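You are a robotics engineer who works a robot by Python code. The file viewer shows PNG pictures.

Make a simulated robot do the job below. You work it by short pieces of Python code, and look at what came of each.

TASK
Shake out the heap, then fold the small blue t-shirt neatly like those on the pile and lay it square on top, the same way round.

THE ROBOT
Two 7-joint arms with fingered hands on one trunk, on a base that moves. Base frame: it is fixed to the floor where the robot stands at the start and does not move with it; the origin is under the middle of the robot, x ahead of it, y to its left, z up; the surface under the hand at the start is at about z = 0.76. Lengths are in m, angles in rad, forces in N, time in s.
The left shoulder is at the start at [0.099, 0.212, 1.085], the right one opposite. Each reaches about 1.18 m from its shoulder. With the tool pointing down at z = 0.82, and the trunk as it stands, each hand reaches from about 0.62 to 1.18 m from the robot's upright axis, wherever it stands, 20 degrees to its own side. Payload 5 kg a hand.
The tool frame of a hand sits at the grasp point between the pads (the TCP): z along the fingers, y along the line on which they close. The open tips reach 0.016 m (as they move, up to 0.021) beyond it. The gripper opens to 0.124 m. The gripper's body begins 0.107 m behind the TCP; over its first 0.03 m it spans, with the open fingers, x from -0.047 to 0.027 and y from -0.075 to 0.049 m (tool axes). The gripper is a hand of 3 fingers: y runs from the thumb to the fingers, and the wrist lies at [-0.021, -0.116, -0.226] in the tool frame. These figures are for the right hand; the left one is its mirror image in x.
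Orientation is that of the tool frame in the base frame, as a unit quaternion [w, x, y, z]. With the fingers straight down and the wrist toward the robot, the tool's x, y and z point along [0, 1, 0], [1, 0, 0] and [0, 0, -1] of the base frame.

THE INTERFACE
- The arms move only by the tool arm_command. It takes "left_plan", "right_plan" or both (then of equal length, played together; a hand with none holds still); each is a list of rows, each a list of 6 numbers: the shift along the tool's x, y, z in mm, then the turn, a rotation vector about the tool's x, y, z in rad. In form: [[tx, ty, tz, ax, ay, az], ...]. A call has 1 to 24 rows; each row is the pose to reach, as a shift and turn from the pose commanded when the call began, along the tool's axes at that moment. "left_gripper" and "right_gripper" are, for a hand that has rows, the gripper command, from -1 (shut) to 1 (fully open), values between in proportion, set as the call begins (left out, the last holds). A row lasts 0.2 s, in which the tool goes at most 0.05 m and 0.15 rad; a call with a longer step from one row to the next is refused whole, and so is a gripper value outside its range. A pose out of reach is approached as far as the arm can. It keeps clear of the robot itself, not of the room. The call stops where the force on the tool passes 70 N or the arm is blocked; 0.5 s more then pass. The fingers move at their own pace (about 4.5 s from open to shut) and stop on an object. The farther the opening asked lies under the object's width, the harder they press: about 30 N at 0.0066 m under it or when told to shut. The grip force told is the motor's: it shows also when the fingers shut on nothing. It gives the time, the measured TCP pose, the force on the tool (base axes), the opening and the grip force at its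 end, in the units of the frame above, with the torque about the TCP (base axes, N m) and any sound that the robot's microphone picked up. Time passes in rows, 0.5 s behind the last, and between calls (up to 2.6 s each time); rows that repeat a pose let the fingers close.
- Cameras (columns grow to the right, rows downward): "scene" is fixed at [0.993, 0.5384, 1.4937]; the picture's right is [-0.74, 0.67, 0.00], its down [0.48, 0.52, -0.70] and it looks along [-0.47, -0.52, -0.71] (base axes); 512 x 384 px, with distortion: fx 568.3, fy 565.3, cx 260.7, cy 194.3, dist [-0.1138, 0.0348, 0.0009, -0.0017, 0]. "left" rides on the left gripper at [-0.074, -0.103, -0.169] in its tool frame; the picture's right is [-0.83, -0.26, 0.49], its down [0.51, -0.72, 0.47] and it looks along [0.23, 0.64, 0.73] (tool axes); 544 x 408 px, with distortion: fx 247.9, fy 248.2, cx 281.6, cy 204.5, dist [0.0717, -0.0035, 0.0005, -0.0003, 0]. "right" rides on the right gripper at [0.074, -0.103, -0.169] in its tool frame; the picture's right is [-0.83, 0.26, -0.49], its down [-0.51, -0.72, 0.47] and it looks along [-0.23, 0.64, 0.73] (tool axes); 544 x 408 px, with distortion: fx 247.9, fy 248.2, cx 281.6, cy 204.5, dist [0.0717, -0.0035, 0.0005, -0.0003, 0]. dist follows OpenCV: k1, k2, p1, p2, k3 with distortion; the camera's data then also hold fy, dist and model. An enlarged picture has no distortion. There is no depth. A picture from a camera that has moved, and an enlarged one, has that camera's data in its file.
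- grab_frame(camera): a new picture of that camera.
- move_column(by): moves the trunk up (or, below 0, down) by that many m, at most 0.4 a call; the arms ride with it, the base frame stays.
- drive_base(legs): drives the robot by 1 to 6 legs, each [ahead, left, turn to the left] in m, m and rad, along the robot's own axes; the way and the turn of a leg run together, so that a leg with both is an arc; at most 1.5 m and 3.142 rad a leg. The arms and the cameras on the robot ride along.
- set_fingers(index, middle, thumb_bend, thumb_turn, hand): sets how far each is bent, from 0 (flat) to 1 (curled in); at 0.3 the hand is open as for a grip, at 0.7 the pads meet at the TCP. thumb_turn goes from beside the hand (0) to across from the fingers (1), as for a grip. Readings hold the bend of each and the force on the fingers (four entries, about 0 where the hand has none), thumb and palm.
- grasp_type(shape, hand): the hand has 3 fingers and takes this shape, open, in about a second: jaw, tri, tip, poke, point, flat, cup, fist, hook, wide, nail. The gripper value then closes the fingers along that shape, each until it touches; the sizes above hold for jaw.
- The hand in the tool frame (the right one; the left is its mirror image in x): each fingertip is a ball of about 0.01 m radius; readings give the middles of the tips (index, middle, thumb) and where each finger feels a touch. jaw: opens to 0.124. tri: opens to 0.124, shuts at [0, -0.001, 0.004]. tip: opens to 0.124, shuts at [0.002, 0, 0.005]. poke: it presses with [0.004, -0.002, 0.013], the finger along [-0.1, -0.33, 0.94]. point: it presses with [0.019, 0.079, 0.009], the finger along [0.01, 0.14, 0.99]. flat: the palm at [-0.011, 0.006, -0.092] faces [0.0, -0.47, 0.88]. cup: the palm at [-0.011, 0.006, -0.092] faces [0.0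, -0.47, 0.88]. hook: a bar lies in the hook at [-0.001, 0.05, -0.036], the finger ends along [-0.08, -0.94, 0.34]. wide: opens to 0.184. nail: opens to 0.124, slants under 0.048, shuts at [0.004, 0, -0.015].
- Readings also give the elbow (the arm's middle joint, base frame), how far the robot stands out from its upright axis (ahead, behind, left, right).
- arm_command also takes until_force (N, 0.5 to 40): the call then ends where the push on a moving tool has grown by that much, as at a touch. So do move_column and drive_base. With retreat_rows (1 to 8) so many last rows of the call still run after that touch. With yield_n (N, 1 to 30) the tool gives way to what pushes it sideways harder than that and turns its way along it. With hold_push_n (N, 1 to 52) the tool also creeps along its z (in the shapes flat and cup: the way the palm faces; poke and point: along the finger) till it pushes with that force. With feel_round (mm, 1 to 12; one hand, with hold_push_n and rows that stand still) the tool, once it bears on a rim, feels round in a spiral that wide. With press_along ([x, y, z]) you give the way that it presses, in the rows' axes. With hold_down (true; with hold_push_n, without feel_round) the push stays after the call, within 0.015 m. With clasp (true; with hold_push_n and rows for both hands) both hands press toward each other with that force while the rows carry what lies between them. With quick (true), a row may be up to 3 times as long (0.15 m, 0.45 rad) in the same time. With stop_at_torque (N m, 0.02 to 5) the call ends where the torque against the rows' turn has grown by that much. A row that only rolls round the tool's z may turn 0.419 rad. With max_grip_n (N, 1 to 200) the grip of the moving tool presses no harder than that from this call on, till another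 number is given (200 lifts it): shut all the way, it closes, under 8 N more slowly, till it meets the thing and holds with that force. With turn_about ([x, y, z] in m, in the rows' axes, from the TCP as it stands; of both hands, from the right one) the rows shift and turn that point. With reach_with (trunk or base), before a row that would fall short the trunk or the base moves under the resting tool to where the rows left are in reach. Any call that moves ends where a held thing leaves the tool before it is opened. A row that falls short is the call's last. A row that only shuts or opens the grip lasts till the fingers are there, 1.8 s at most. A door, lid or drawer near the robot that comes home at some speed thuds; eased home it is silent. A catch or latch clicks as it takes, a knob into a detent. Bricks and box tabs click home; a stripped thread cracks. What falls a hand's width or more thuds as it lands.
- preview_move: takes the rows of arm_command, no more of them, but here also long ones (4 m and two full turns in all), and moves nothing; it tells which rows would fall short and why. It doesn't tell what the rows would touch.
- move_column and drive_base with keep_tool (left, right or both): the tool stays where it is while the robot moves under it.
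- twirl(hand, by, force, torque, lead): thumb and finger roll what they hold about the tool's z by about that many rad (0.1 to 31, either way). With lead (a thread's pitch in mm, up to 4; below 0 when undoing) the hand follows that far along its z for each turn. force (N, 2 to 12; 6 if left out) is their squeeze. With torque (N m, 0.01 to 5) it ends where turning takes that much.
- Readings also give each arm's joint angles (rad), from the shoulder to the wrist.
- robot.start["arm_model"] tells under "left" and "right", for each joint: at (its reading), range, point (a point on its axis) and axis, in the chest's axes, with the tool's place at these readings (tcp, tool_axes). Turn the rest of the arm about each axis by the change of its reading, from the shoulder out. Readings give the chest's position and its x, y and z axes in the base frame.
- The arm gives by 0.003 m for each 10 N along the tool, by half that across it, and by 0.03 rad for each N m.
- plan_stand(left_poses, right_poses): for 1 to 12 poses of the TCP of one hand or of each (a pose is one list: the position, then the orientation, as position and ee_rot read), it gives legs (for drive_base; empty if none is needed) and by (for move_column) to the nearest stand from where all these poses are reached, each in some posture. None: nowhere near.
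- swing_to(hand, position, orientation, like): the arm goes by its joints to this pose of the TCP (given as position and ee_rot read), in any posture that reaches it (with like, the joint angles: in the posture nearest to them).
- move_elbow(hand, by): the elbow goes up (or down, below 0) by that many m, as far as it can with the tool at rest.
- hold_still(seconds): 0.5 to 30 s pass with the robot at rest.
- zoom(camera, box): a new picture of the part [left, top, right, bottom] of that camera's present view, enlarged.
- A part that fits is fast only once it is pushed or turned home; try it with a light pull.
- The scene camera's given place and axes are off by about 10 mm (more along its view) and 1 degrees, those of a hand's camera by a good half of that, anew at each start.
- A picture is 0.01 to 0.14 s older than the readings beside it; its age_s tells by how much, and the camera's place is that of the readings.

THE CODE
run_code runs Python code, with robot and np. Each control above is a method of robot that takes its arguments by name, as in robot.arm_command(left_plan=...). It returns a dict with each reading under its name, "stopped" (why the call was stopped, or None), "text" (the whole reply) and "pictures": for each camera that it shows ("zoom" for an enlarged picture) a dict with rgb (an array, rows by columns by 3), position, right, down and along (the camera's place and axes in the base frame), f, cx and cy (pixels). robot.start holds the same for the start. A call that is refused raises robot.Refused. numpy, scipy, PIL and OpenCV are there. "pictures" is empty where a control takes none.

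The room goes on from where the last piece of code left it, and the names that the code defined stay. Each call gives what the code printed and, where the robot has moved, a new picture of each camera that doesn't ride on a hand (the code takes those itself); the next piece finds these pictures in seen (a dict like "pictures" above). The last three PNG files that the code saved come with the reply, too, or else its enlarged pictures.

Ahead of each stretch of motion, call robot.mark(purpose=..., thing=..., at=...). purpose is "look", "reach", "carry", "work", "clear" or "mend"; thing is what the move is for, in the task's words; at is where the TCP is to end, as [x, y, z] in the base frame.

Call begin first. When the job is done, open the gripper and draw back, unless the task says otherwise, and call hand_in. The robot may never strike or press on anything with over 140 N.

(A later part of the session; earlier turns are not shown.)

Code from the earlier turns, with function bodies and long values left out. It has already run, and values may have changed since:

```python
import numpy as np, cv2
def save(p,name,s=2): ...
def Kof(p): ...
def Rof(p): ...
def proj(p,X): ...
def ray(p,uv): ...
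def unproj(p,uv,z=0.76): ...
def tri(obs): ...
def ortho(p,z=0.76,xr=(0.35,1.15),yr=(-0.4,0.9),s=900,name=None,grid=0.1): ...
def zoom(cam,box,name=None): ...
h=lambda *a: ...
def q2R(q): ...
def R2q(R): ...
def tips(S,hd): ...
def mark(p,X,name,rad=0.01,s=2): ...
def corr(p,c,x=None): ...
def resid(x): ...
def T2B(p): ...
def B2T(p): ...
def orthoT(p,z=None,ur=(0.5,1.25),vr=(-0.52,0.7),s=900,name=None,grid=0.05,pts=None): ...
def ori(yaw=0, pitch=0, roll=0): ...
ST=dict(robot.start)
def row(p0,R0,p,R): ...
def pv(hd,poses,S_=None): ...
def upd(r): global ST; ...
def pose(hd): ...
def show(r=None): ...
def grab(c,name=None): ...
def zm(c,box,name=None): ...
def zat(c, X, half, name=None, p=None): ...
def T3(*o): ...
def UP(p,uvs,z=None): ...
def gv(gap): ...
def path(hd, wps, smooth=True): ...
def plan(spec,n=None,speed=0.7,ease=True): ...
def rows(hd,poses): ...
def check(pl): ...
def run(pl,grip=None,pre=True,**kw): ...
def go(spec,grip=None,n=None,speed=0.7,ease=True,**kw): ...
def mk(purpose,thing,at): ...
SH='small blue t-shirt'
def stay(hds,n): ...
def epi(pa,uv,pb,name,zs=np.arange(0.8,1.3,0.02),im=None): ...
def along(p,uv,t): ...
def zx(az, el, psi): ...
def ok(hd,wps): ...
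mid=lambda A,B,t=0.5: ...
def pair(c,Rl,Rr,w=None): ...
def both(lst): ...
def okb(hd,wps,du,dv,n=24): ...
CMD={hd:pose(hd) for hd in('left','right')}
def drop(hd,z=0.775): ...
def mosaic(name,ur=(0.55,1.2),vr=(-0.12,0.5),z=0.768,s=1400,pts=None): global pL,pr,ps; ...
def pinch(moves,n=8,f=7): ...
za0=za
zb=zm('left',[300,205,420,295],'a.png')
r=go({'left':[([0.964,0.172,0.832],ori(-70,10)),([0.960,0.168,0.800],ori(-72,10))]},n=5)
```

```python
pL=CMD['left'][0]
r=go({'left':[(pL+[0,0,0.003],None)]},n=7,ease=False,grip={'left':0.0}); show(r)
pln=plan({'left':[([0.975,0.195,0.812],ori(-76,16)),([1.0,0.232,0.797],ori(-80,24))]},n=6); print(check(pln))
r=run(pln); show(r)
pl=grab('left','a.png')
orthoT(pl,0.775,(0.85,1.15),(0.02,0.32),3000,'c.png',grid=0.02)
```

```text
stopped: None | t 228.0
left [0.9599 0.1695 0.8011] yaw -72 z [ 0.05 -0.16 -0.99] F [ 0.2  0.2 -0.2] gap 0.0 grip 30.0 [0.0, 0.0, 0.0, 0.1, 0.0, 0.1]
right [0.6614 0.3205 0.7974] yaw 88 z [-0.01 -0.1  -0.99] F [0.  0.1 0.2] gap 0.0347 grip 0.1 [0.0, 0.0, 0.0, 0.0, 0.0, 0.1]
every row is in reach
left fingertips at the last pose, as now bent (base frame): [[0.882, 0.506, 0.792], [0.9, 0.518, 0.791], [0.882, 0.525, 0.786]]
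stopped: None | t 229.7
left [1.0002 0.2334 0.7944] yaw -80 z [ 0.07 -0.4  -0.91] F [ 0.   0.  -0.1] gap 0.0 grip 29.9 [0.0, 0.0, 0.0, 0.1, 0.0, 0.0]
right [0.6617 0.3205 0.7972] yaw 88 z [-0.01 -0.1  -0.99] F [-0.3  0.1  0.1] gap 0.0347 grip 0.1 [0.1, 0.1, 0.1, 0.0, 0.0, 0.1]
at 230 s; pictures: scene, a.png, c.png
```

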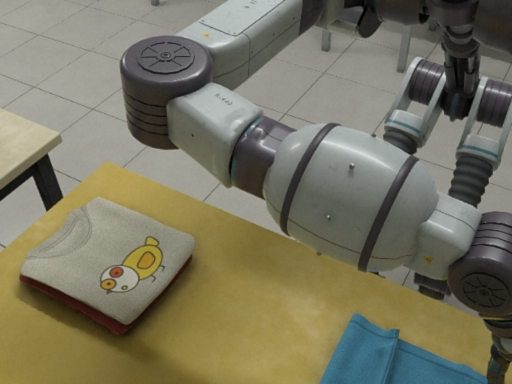

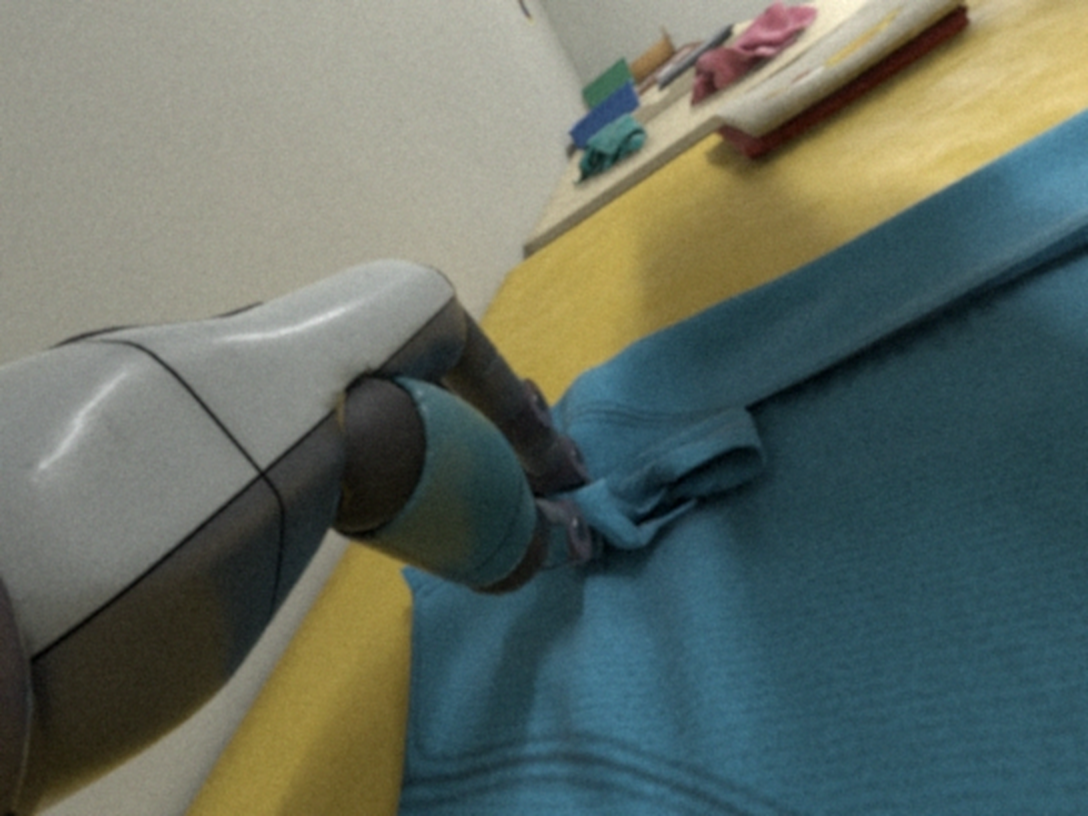

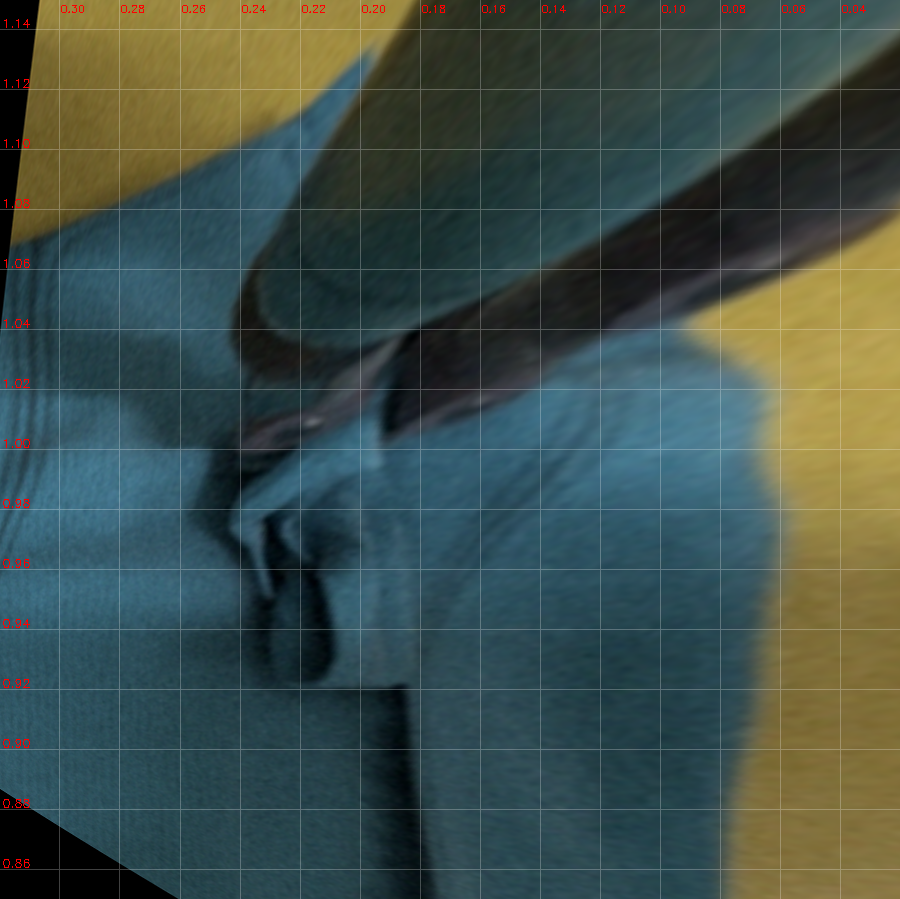

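```python
mk('clear',SH,[1.0,0.245,0.83])
r=run(stay(['left'],5),grip={'left':0.035},pre=False)
mk('reach','left sleeve of the '+SH,[0.995,0.41,0.785])
pln=plan({'left':[([0.999,0.247,0.828],ori(-78,22)),([0.995,0.32,0.85],ori(-72,12)),([0.99,0.405,0.83],ori(-66,4))]}); print(check(pln))
r=run(pln); show(r)
pl=grab('left','a.png'); pr=grab('right'); ps=grab('scene')
orthoT(pl,0.766,(0.75,1.2),(0.02,0.47),2000,'b.png',grid=0.02)
orthoT(pr,0.766,(0.55,1.0),(0.02,0.47),2000,'c.png',grid=0.02)
```

```text
every row is in reach
left fingertips at the last pose, as now bent (base frame): [[0.837, 0.654, 0.825], [0.855, 0.67, 0.825], [0.807, 0.701, 0.824]]
stopped: None | t 233.5
left [0.9894 0.406  0.8285] yaw -66 z [ 0.03 -0.06 -1.  ] F [ 0.3  0.6 -0.3] gap 0.0367 grip 0.0 [0.0, 0.0, 0.0, 0.0, 0.1, 0.0]
right [0.6614 0.3205 0.7974] yaw 88 z [-0.01 -0.1  -0.99] F [-0.4  0.2  0.2] gap 0.0347 grip 0.1 [0.1, 0.0, 0.1, 0.0, 0.0, 0.0]
at 233 s; pictures: scene, a.png, b.png, c.png
```

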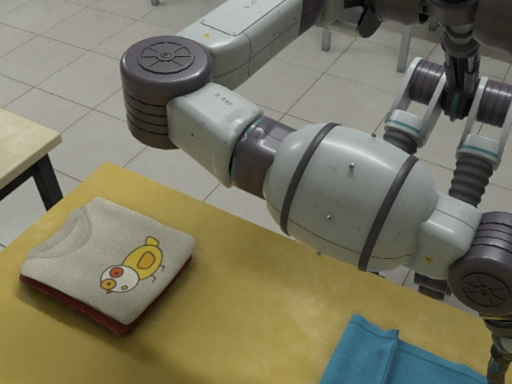

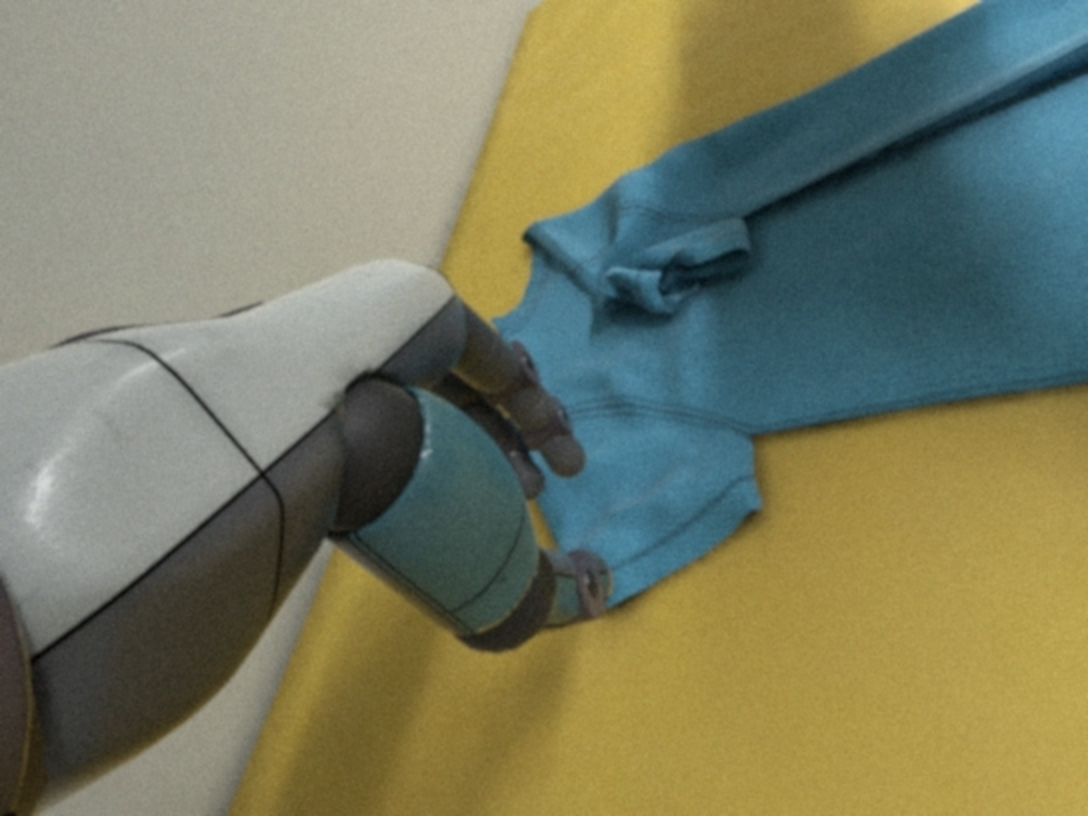

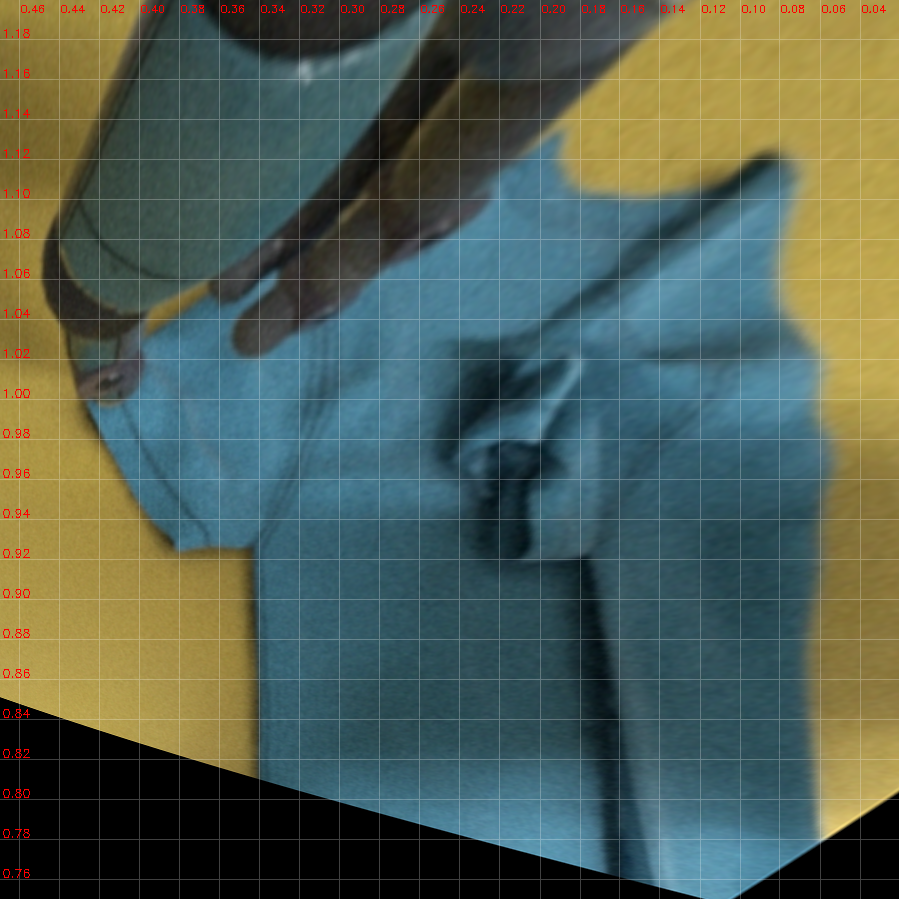

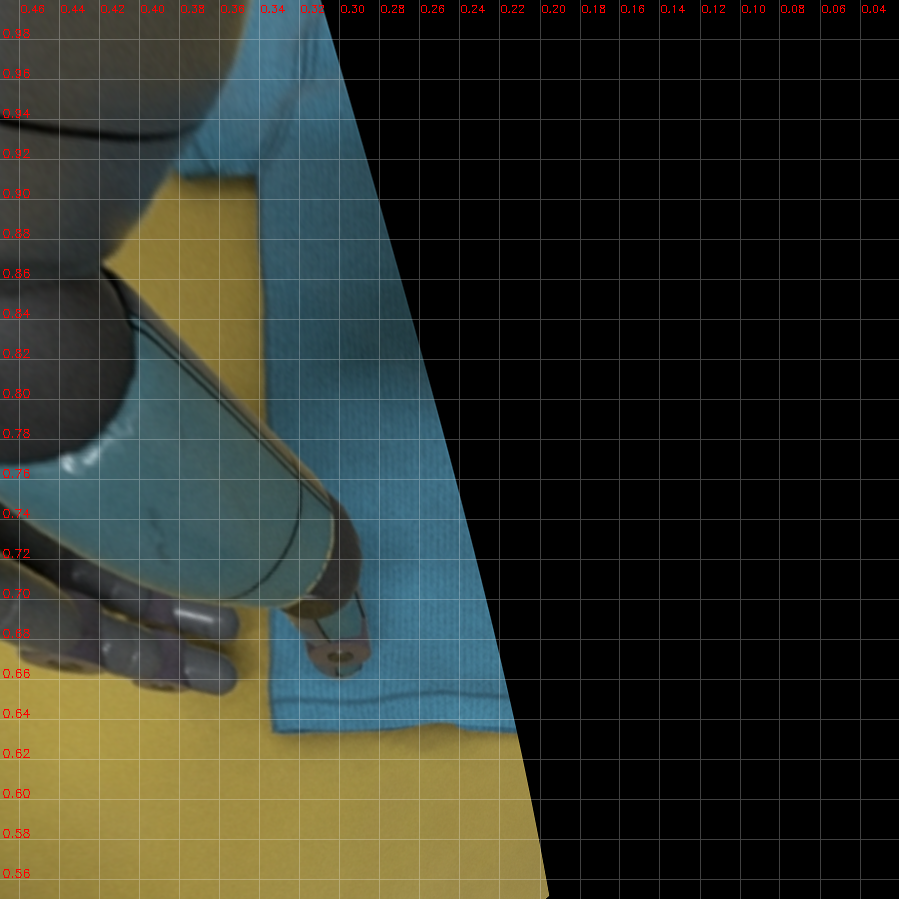

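```python
E=0.335
specF={'right':[([0.661,E-0.030,0.799],ori(88,-2)),([0.661,E-0.046,0.816],ori(88,6)),([0.661,E-0.071,0.824],ori(88,14)),([0.662,E-0.089,0.817],ori(88,20))],
       'left':[([0.998,0.378,0.818],ori(-66,0)),([1.0,0.345,0.858],ori(-70,-7)),([1.003,0.28,0.882],ori(-72,-14)),([1.005,0.228,0.866],ori(-72,-18))]}
full={'right':[([0.661,0.324,0.785],None)]+specF['right']+[([0.663,E-0.108,0.796],ori(88,26))],
      'left':[([0.992,0.399,0.785],ori(-63,5))]+specF['left']+[([1.006,0.18,0.812],ori(-72,-22))]}
print(check(plan(full,n=20)))
```

```text
left hand would fall short: row 14, 15, 16, 17, 18, 19, 20 (row 14: joint 2 at its end (1 is at the shoulder); short by 0.021 m and 0.017 rad; another posture of the arm reaches the last pose; with reach_with the robot looks for a place from which the rows are in reach)
left fingertips at the last pose, as now bent (base frame): [[0.914, 0.446, 0.795], [0.933, 0.46, 0.795], [0.892, 0.492, 0.818]]
right fingertips at the last pose, as now bent (base frame): [[0.551, 0.435, 0.801], [0.574, 0.441, 0.801], [0.572, 0.388, 0.777]]
at 233 s; pictures: scene
```

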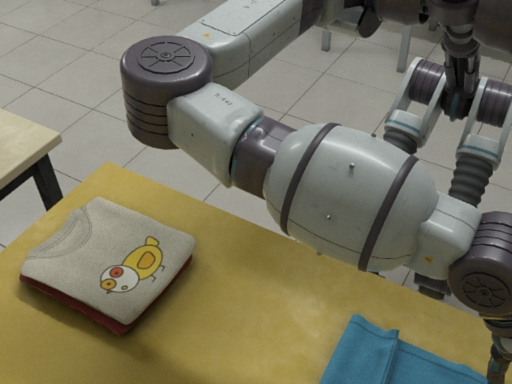

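```python
print(np.round(ST['left_joint angles'],2), np.round(ST['right_joint angles'],2), ST['trunk travel left (down, up)'])
for yw,pt,rl in ((-72,-10,0),(-72,0,0),(-60,-10,0),(-50,-10,0),(-50,-20,0),(-40,-15,0),(-72,-15,12),(-72,-15,-12),(-60,-15,12),(-60,-15,-12)):
    R=ori(yw,pt,rl)
    w=[([0.992,0.399,0.785],ori(-63,5)),([1.0,0.345,0.858],ori((yw-63)/2,(pt+5)/2,rl/2)),([1.005,0.228,0.866],R),([1.006,0.18,0.812],R)]
    print(yw,pt,rl,np.round(R[:,2],2),ok('left',w)[:130])
```

```text
[-0.86  2.3   1.31  1.03  2.37 -1.08 -1.18] [ 2.21  0.14 -1.68  1.72  1.54 -0.92  0.04] [-0.273, 0.291]
-72 -10 0 [-0.05  0.17 -0.98] left hand would fall short: row 13, 14, 15, 16 (row 13: joint 2 at its end (1 is at the shoulder); short by 0.009 m and 0.0 rad; a
-72 0 0 [ 0.  0. -1.] ok
-60 -10 0 [-0.09  0.15 -0.98] left hand would fall short: row 15, 16 (row 15: joint 2 at its end (1 is at the shoulder); short by 0.013 m and 0.0 rad; another p
-50 -10 0 [-0.11  0.13 -0.98] ok
-50 -20 0 [-0.22  0.26 -0.94] left hand would fall short: row 12, 13, 14, 15, 16 (row 12: joint 2 at its end (1 is at the shoulder); short by 0.012 m and 0.017 
-40 -15 0 [-0.2   0.17 -0.97] left hand would fall short: row 14, 15, 16 (row 14: joint 2 at its end (1 is at the shoulder); short by 0.006 m and 0.0 rad; anoth
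-72 -15 12 [ 0.12  0.31 -0.94] left hand would fall short: row 15, 16 (row 15: joint 2 at its end (1 is at the shoulder); short by 0.004 m and 0.0 rad; another p
-72 -15 -12 [-0.28  0.18 -0.94] left hand would fall short: row 10, 11, 12, 13, 14, 15, 16 (row 10: joint 2 at its end (1 is at the shoulder); short by 0.012 m an
-60 -15 12 [ 0.05  0.32 -0.94] left hand would fall short: row 16 (row 16: joint 2 at its end (1 is at the shoulder); short by 0.025 m and 0.0 rad; another postu
-60 -15 -12 [-0.31  0.12 -0.94] left hand would fall short: row 11, 12, 13, 14, 15, 16 (row 11: joint 2 at its end (1 is at the shoulder); short by 0.016 m and 0.
at 233 s; pictures: scene
```

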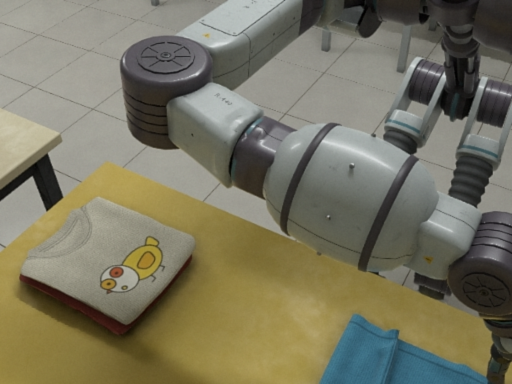

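```python
for yw,pt,rl in ((-75,-10,20),(-82,-8,20),(-75,-14,24),(-72,-8,14)):
    R=ori(yw,pt,rl)
    f=lambda t: ori(-63+(yw+63)*t,5+(pt-5)*t,rl*t)
    full={'right':[([0.661,0.324,0.785],None)]+specF['right']+[([0.663,E-0.108,0.796],ori(88,26))],
      'left':[([0.992,0.399,0.785],f(0)),([0.998,0.378,0.818],f(.2)),([1.0,0.345,0.858],f(.45)),([1.003,0.28,0.882],f(.7)),([1.005,0.228,0.866],f(.9)),([1.006,0.175,0.812],f(1))]}
    print(yw,pt,rl,np.round(R[:,2],2),check(plan(full,n=20))[:120])
```

```text
-75 -10 20 [ 0.29  0.25 -0.93] every row is in reach
left fingertips at the last pose, as now bent (base frame): [[0.917, 0.44, 0.797], [0.937, 0.451, 
-82 -8 20 [ 0.32  0.18 -0.93] every row is in reach
left fingertips at the last pose, as now bent (base frame): [[0.914, 0.439, 0.798], [0.935, 0.448,
-75 -14 24 [ 0.34  0.32 -0.89] every row is in reach
left fingertips at the last pose, as now bent (base frame): [[0.917, 0.442, 0.795], [0.937, 0.451,
-72 -8 14 [ 0.19  0.2  -0.96] every row is in reach
left fingertips at the last pose, as now bent (base frame): [[0.918, 0.44, 0.799], [0.937, 0.453,
at 233 s; pictures: scene
```

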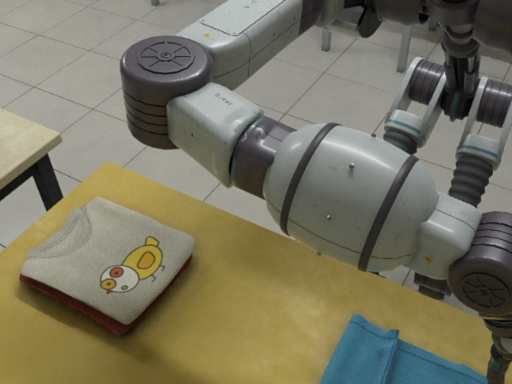

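```python
r=go({'left':[([0.991,0.400,0.787],ori(-63,5))],'right':[([0.662,0.324,0.785],None)]},n=4)
r=run(stay(['left','right'],4),pre=False,hold_push_n=7); show(r)
for hd in ('left','right'): print(np.round(B2T(np.array(tips(ST,hd))),4))
zm('left',[230,190,390,330],'a.png'); zm('right',[220,190,380,330],'b.png')
```

```text
stopped: None | t 236.0
left [0.9901 0.4007 0.7812] yaw -63 z [ 0.03 -0.07 -1.  ] F [0.  0.7 4.3] gap 0.032 grip 2.5 [0.0, 0.0, 0.0, 0.0, 4.4, 0.1]
right [0.6597 0.3233 0.7754] yaw 88 z [-0.01 -0.1  -1.  ] F [0.1 1.2 6.7] gap 0.0348 grip 0.1 [6.4, 0.0, 0.1, 0.0, 0.1, 0.1]
[[0.992  0.3771 0.7784]
 [1.0143 0.3854 0.779 ]
 [0.9793 0.4203 0.7779]]
[[0.6536 0.3497 0.7682]
 [0.6762 0.3491 0.7674]
 [0.6588 0.2936 0.774 ]]
at 236 s; pictures: scene, a.png, b.png
```

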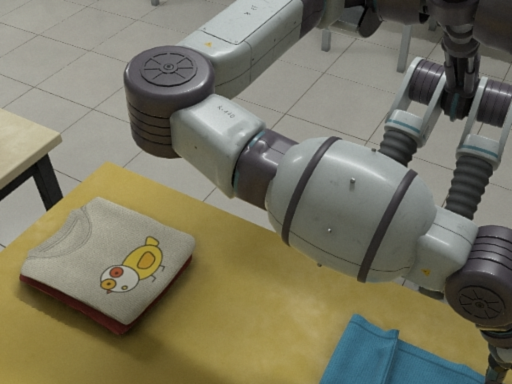

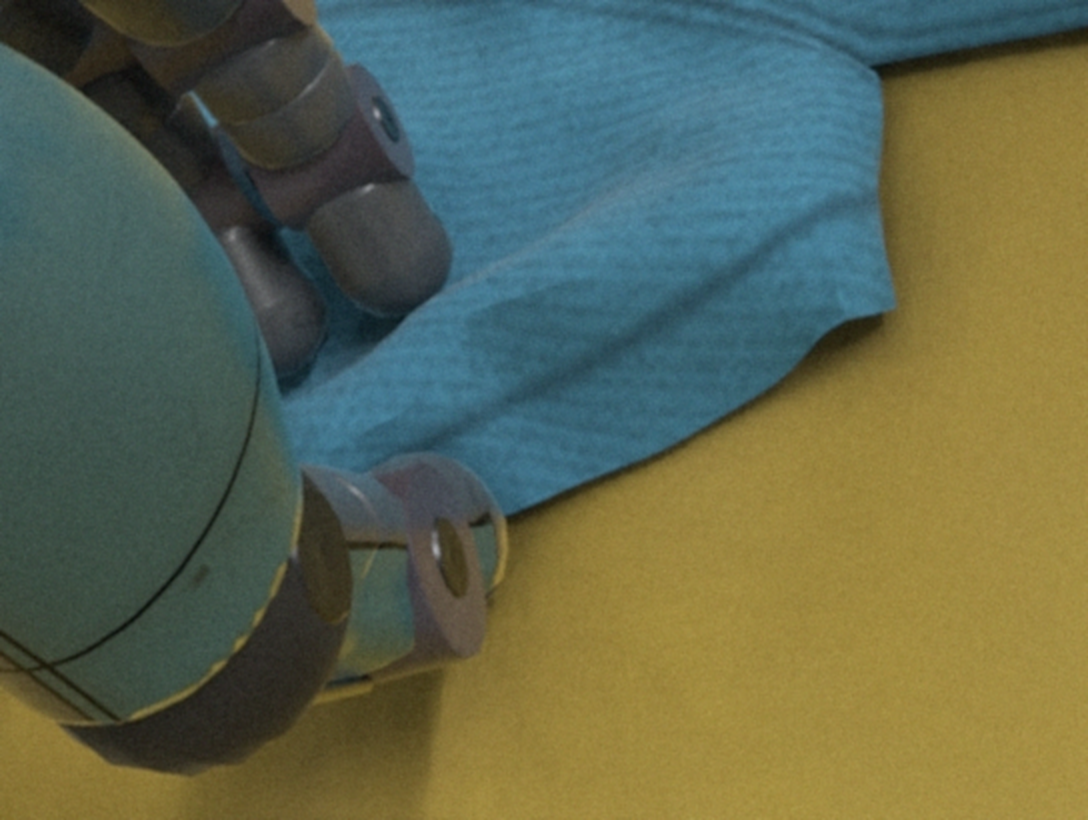

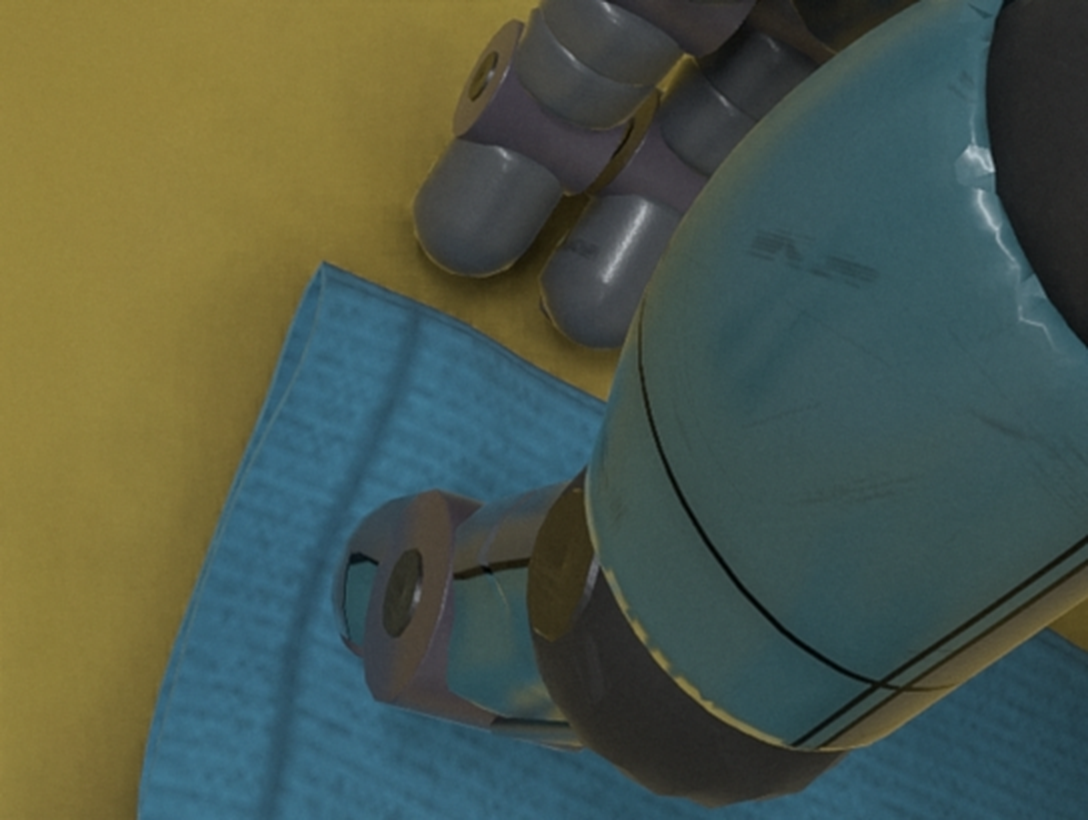

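```python
r=pinch({'left':[0.005,-0.011,0],'right':[0,-0.015,0]}); show(r)
zm('left',[230,190,390,330],'a.png'); zm('right',[220,190,380,330],'b.png')
```

```text
stopped: None | t 238.1
left [0.9955 0.3891 0.7799] yaw -63 z [ 0.04 -0.08 -1.  ] F [-1.3  0.3  8.2] gap 0.006 grip 30.0 [0.0, 0.0, 0.0, 0.1, 0.0, 0.0]
right [0.6594 0.3074 0.774 ] yaw 88 z [-0.  -0.1 -1. ] F [0.4 1.4 5. ] gap 0.0 grip 30.6 [0.0, 1.6, 0.0, 0.0, 0.0, 0.0]
at 239 s; pictures: scene, a.png, b.png
```

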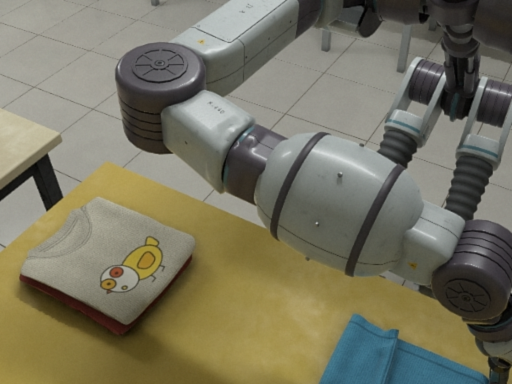

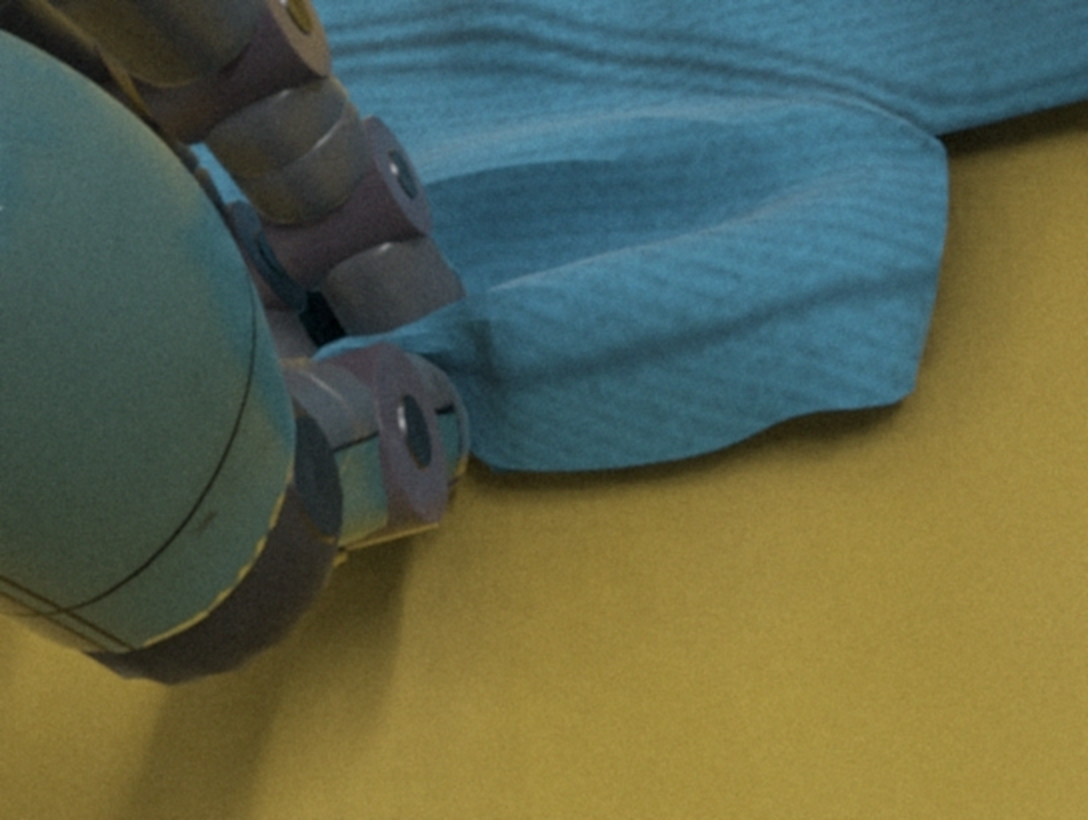

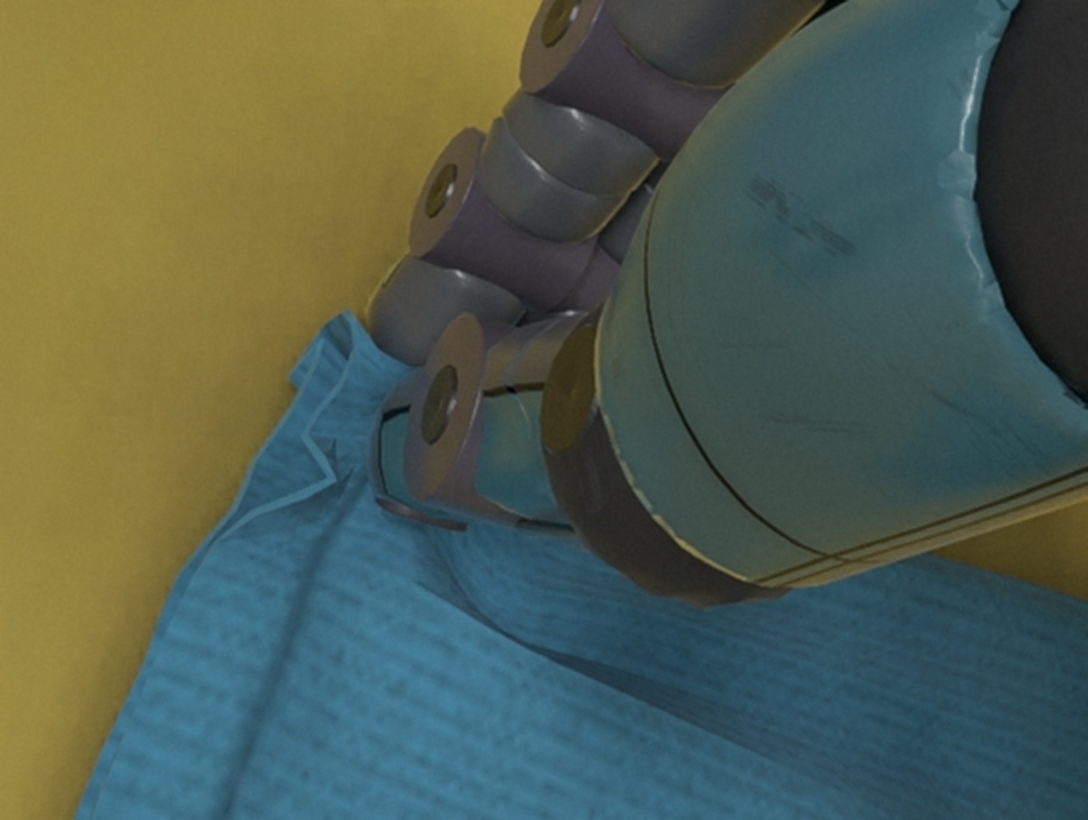

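```python
yw,pt,rl=-82,-8,20
f=lambda t: ori(-63+(yw+63)*t,5+(pt-5)*t,rl*t)
mk('work',SH,[1.006,0.18,0.812])
spec={'right':[([0.659,E-0.031,0.795],ori(88,-2)),([0.658,E-0.046,0.812],ori(88,6)),([0.658,E-0.071,0.820],ori(88,14)),([0.659,E-0.089,0.813],ori(88,20))],
      'left':[([0.997,0.380,0.818],f(.2)),([1.0,0.347,0.858],f(.45)),([1.003,0.285,0.880],f(.7)),([1.005,0.232,0.864],f(.9))]}
pln=plan(spec,n=10); print(check(pln))
r=run(pln); show(r)
pl=grab('left','a.png'); pr=grab('right','b.png')
orthoT(pl,0.768,(0.7,1.2),(0.0,0.5),1800,'c.png',grid=0.02)
```

```text
every row is in reach
left fingertips at the last pose, as now bent (base frame): [[0.892, 0.507, 0.851], [0.91, 0.519, 0.859], [0.889, 0.524, 0.858]]
right fingertips at the last pose, as now bent (base frame): [[0.547, 0.436, 0.808], [0.566, 0.438, 0.806], [0.558, 0.423, 0.803]]
stopped: None | t 241.5
left [1.0057 0.2317 0.8583] yaw -82 z [ 0.28  0.16 -0.95] F [0.1 0.5 0.1] gap 0.0027 grip 29.9 [0.0, 0.0, 0.0, 0.0, 0.0, 0.0]
right [0.6603 0.2464 0.8101] yaw 88 z [ 0.01  0.34 -0.94] F [0.3 0.1 0.4] gap 0.0 grip 30.4 [0.1, 0.1, 0.1, 0.0, 0.0, 0.0]
at 242 s; pictures: scene, a.png, b.png, c.png
```

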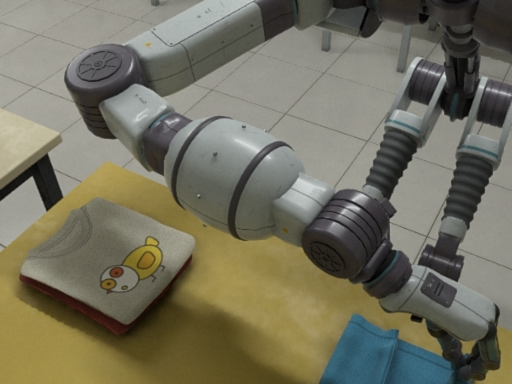

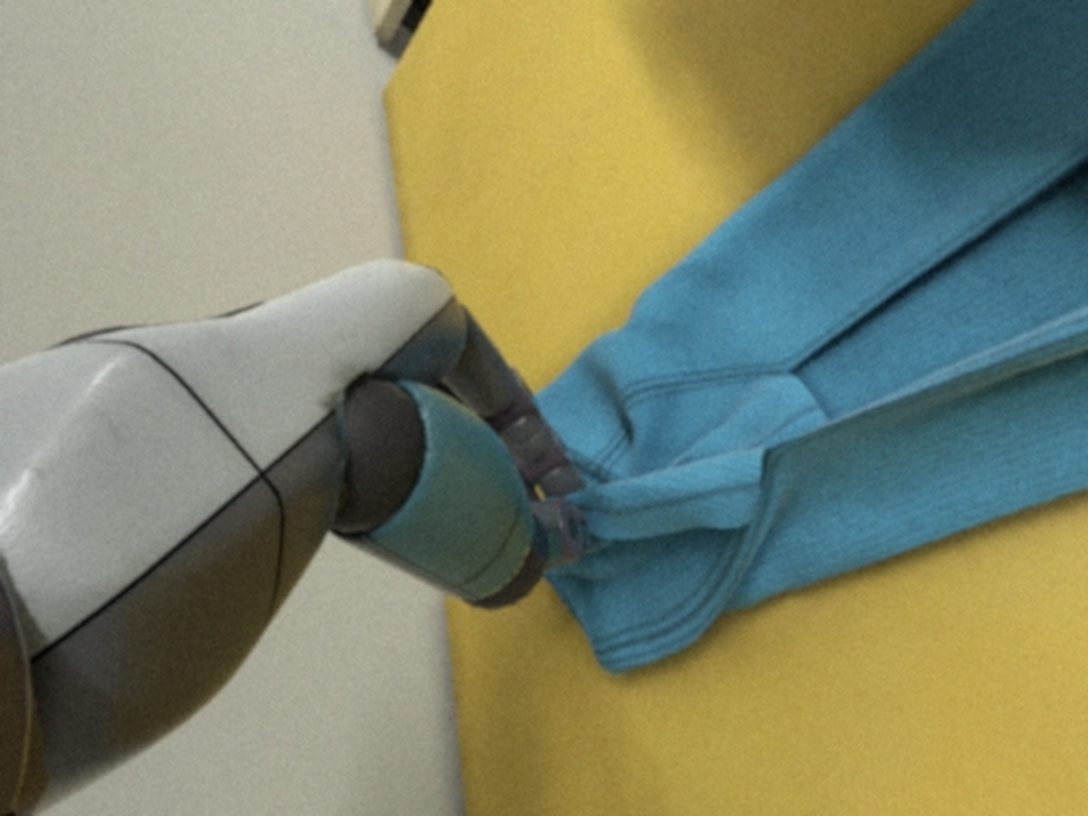

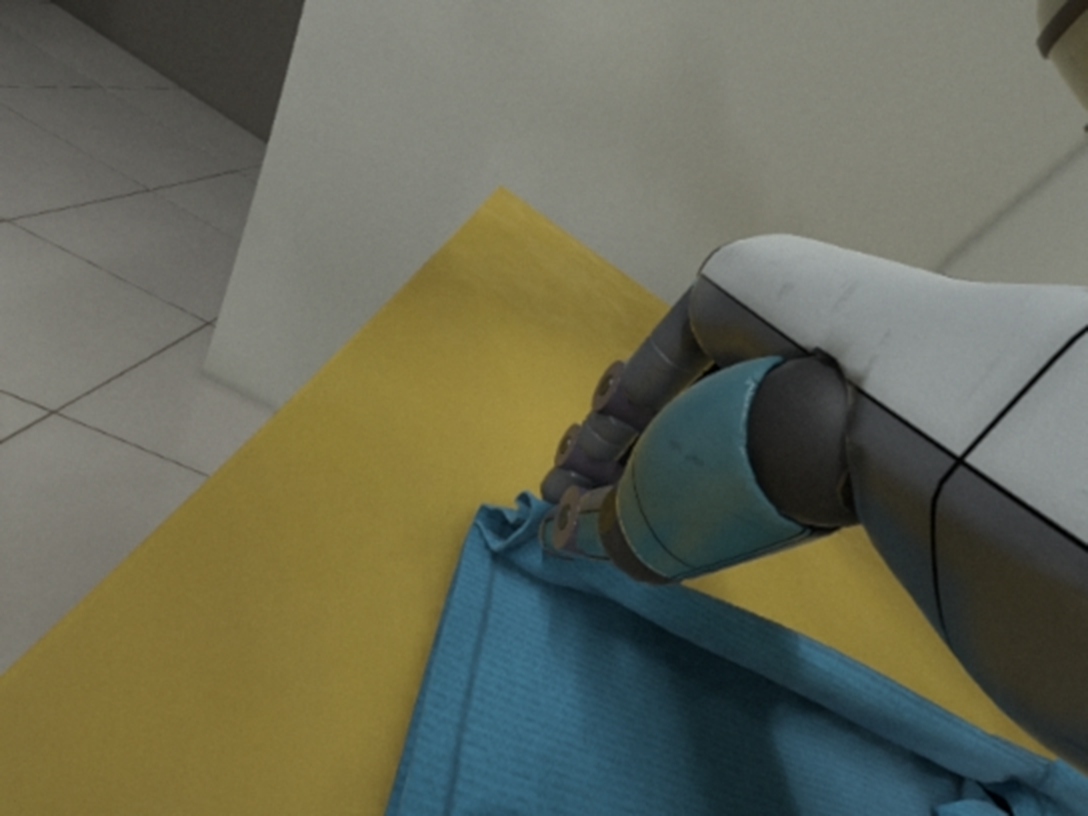

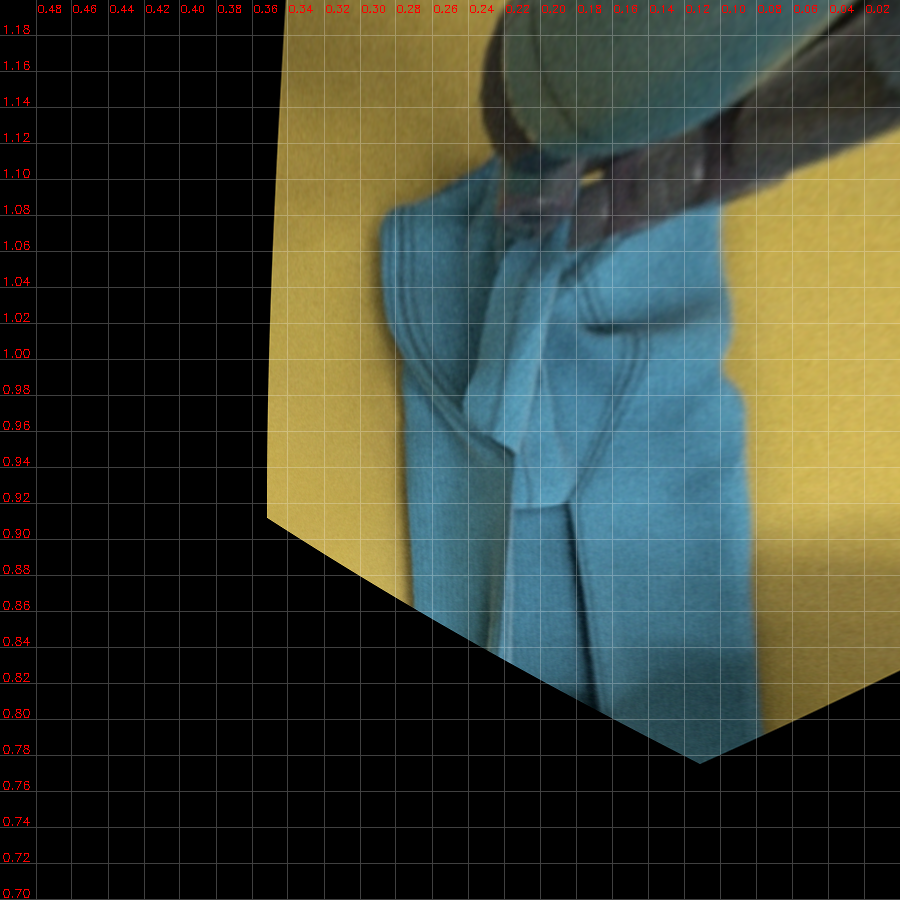

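```python
spec={'right':[([0.660,E-0.100,0.803],ori(88,24)),([0.661,E-0.109,0.791],ori(88,26))],
      'left':[([1.006,0.202,0.838],f(.96)),([1.006,0.185,0.810],f(1))]}
pln=plan(spec,n=4); print(check(pln))
r=run(pln); show(r)
pl=grab('left','a.png'); pr=grab('right','b.png')
orthoT(pl,0.772,(0.7,1.2),(0.0,0.5),1800,'c.png',grid=0.02)
```

```text
every row is in reach
left fingertips at the last pose, as now bent (base frame): [[0.91, 0.464, 0.798], [0.925, 0.475, 0.806], [0.906, 0.48, 0.805]]
right fingertips at the last pose, as now bent (base frame): [[0.555, 0.416, 0.787], [0.574, 0.42, 0.785], [0.565, 0.405, 0.78]]
stopped: None | t 242.8
left [1.0071 0.1855 0.8042] yaw -85 z [ 0.32  0.18 -0.93] F [ 0.2  0.7 -0.2] gap 0.0027 grip 30.3 [0.0, 0.0, 0.1, 0.0, 0.0, 0.1]
right [0.6621 0.2263 0.7886] yaw 88 z [ 0.01  0.44 -0.9 ] F [0.4 0.1 0.4] gap 0.0 grip 30.4 [0.0, 0.0, 0.0, 0.1, 0.1, 0.0]
at 243 s; pictures: scene, a.png, b.png, c.png
```

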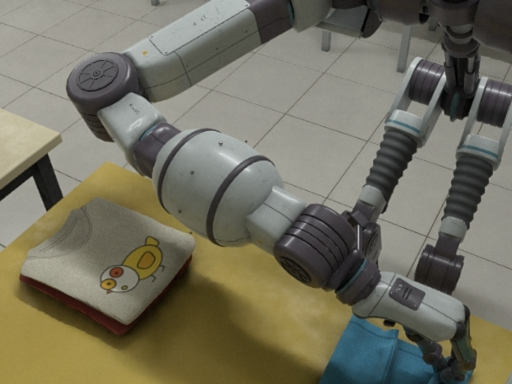

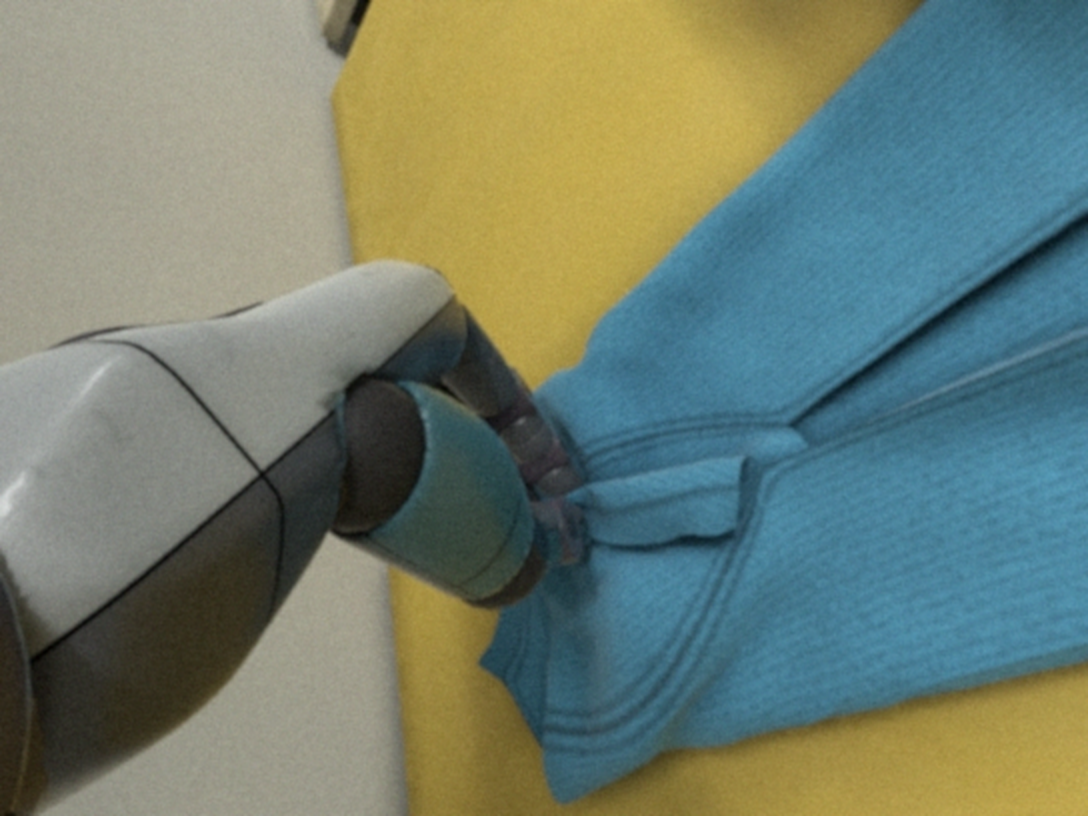

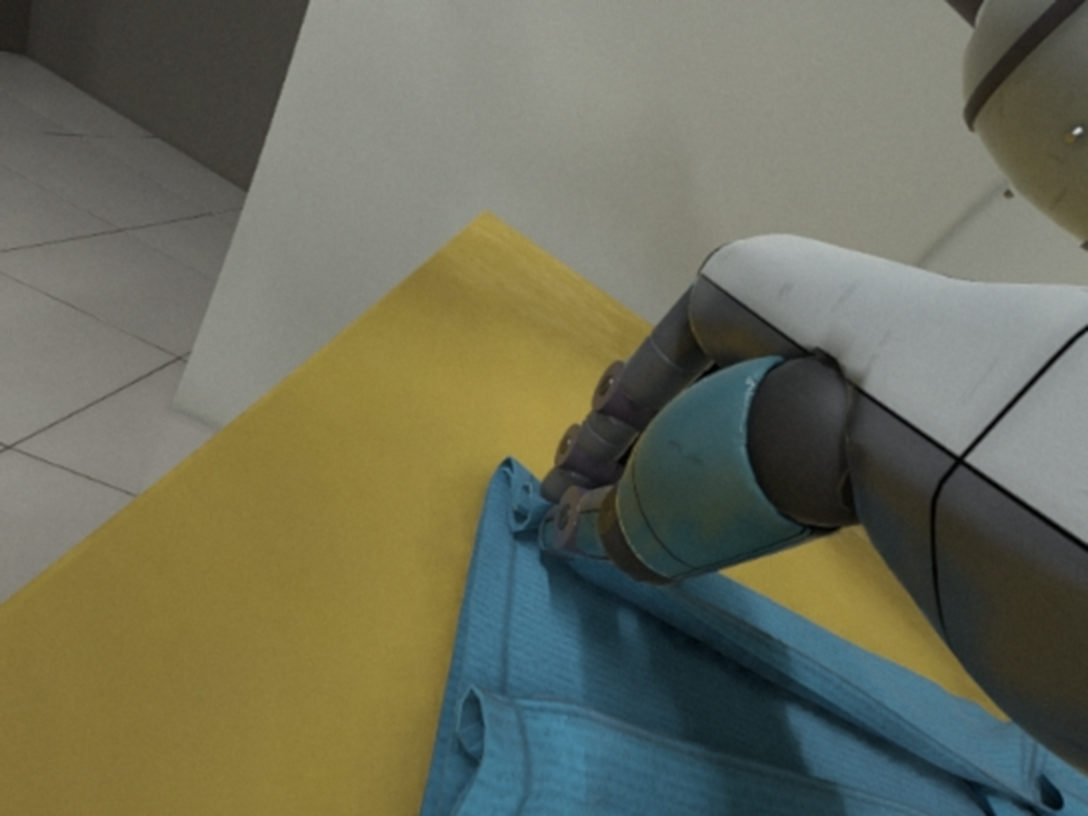

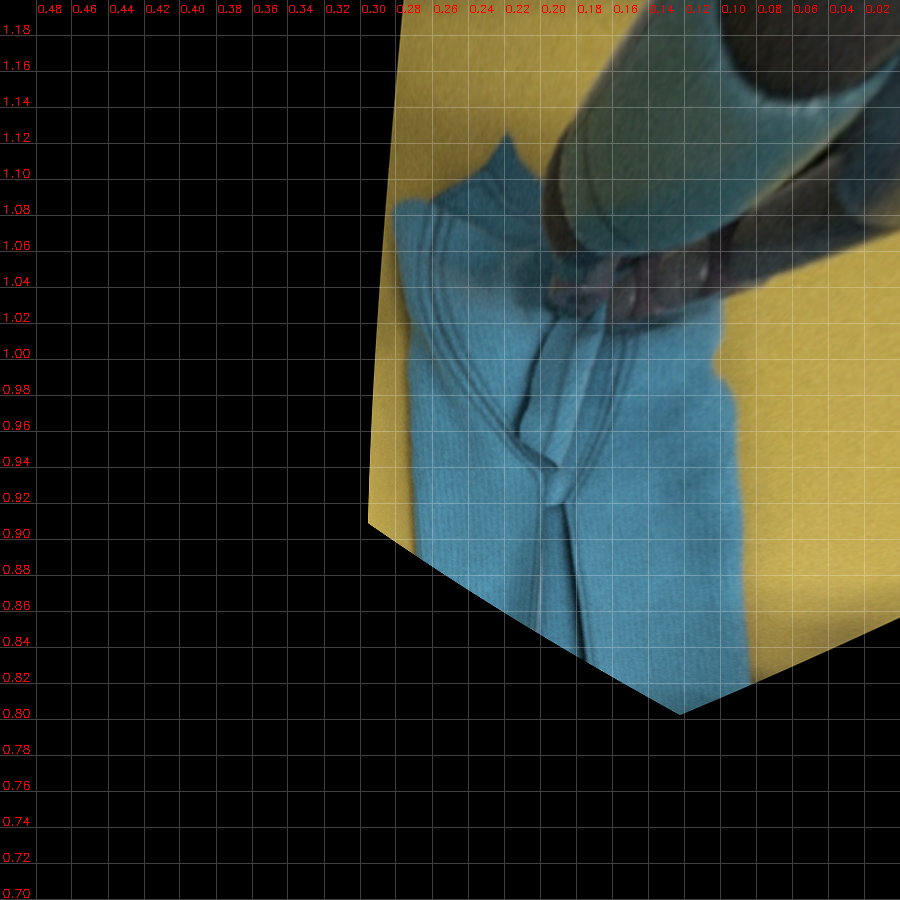

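```python
mk('clear',SH,[1.0,0.18,0.84])
r=run(stay(['left','right'],6),grip={'left':0.035,'right':0.035},pre=False); show(r)
spec={'left':[([1.0,0.178,0.842],f(1)),([1.005,0.24,0.875],ori(-65,2,12)),([1.02,0.29,0.875],ori(-50,10,5)),([1.04,0.29,0.86],ori(-45,12))],
      'right':[([0.661,0.213,0.826],ori(88,24)),([0.74,0.12,0.875],ori(72,18)),([0.90,0.07,0.885],ori(55,14)),([1.04,0.09,0.86],ori(45,12))]}
pln=plan(spec); print(len(pln['left'])); print(check(pln))
```

```text
stopped: None | t 244.8
left [1.0071 0.1855 0.8045] yaw -85 z [ 0.32  0.18 -0.93] F [ 0.3  0.6 -0.1] gap 0.0354 grip 0.0 [0.0, 0.0, 0.0, 0.2, 0.1, 0.1]
right [0.6619 0.2263 0.7884] yaw 88 z [ 0.01  0.43 -0.9 ] F [0.2 0.  0.3] gap 0.0364 grip 0.1 [0.0, 0.0, 0.0, 0.0, 0.0, 0.0]
14
every row is in reach
left fingertips at the last pose, as now bent (base frame): [[0.93, 0.565, 0.855], [0.941, 0.585, 0.855], [0.885, 0.597, 0.845]]
right fingertips at the last pose, as now bent (base frame): [[0.973, 0.422, 0.858], [0.994, 0.41, 0.86], [0.955, 0.369, 0.848]]
at 245 s; pictures: scene
```

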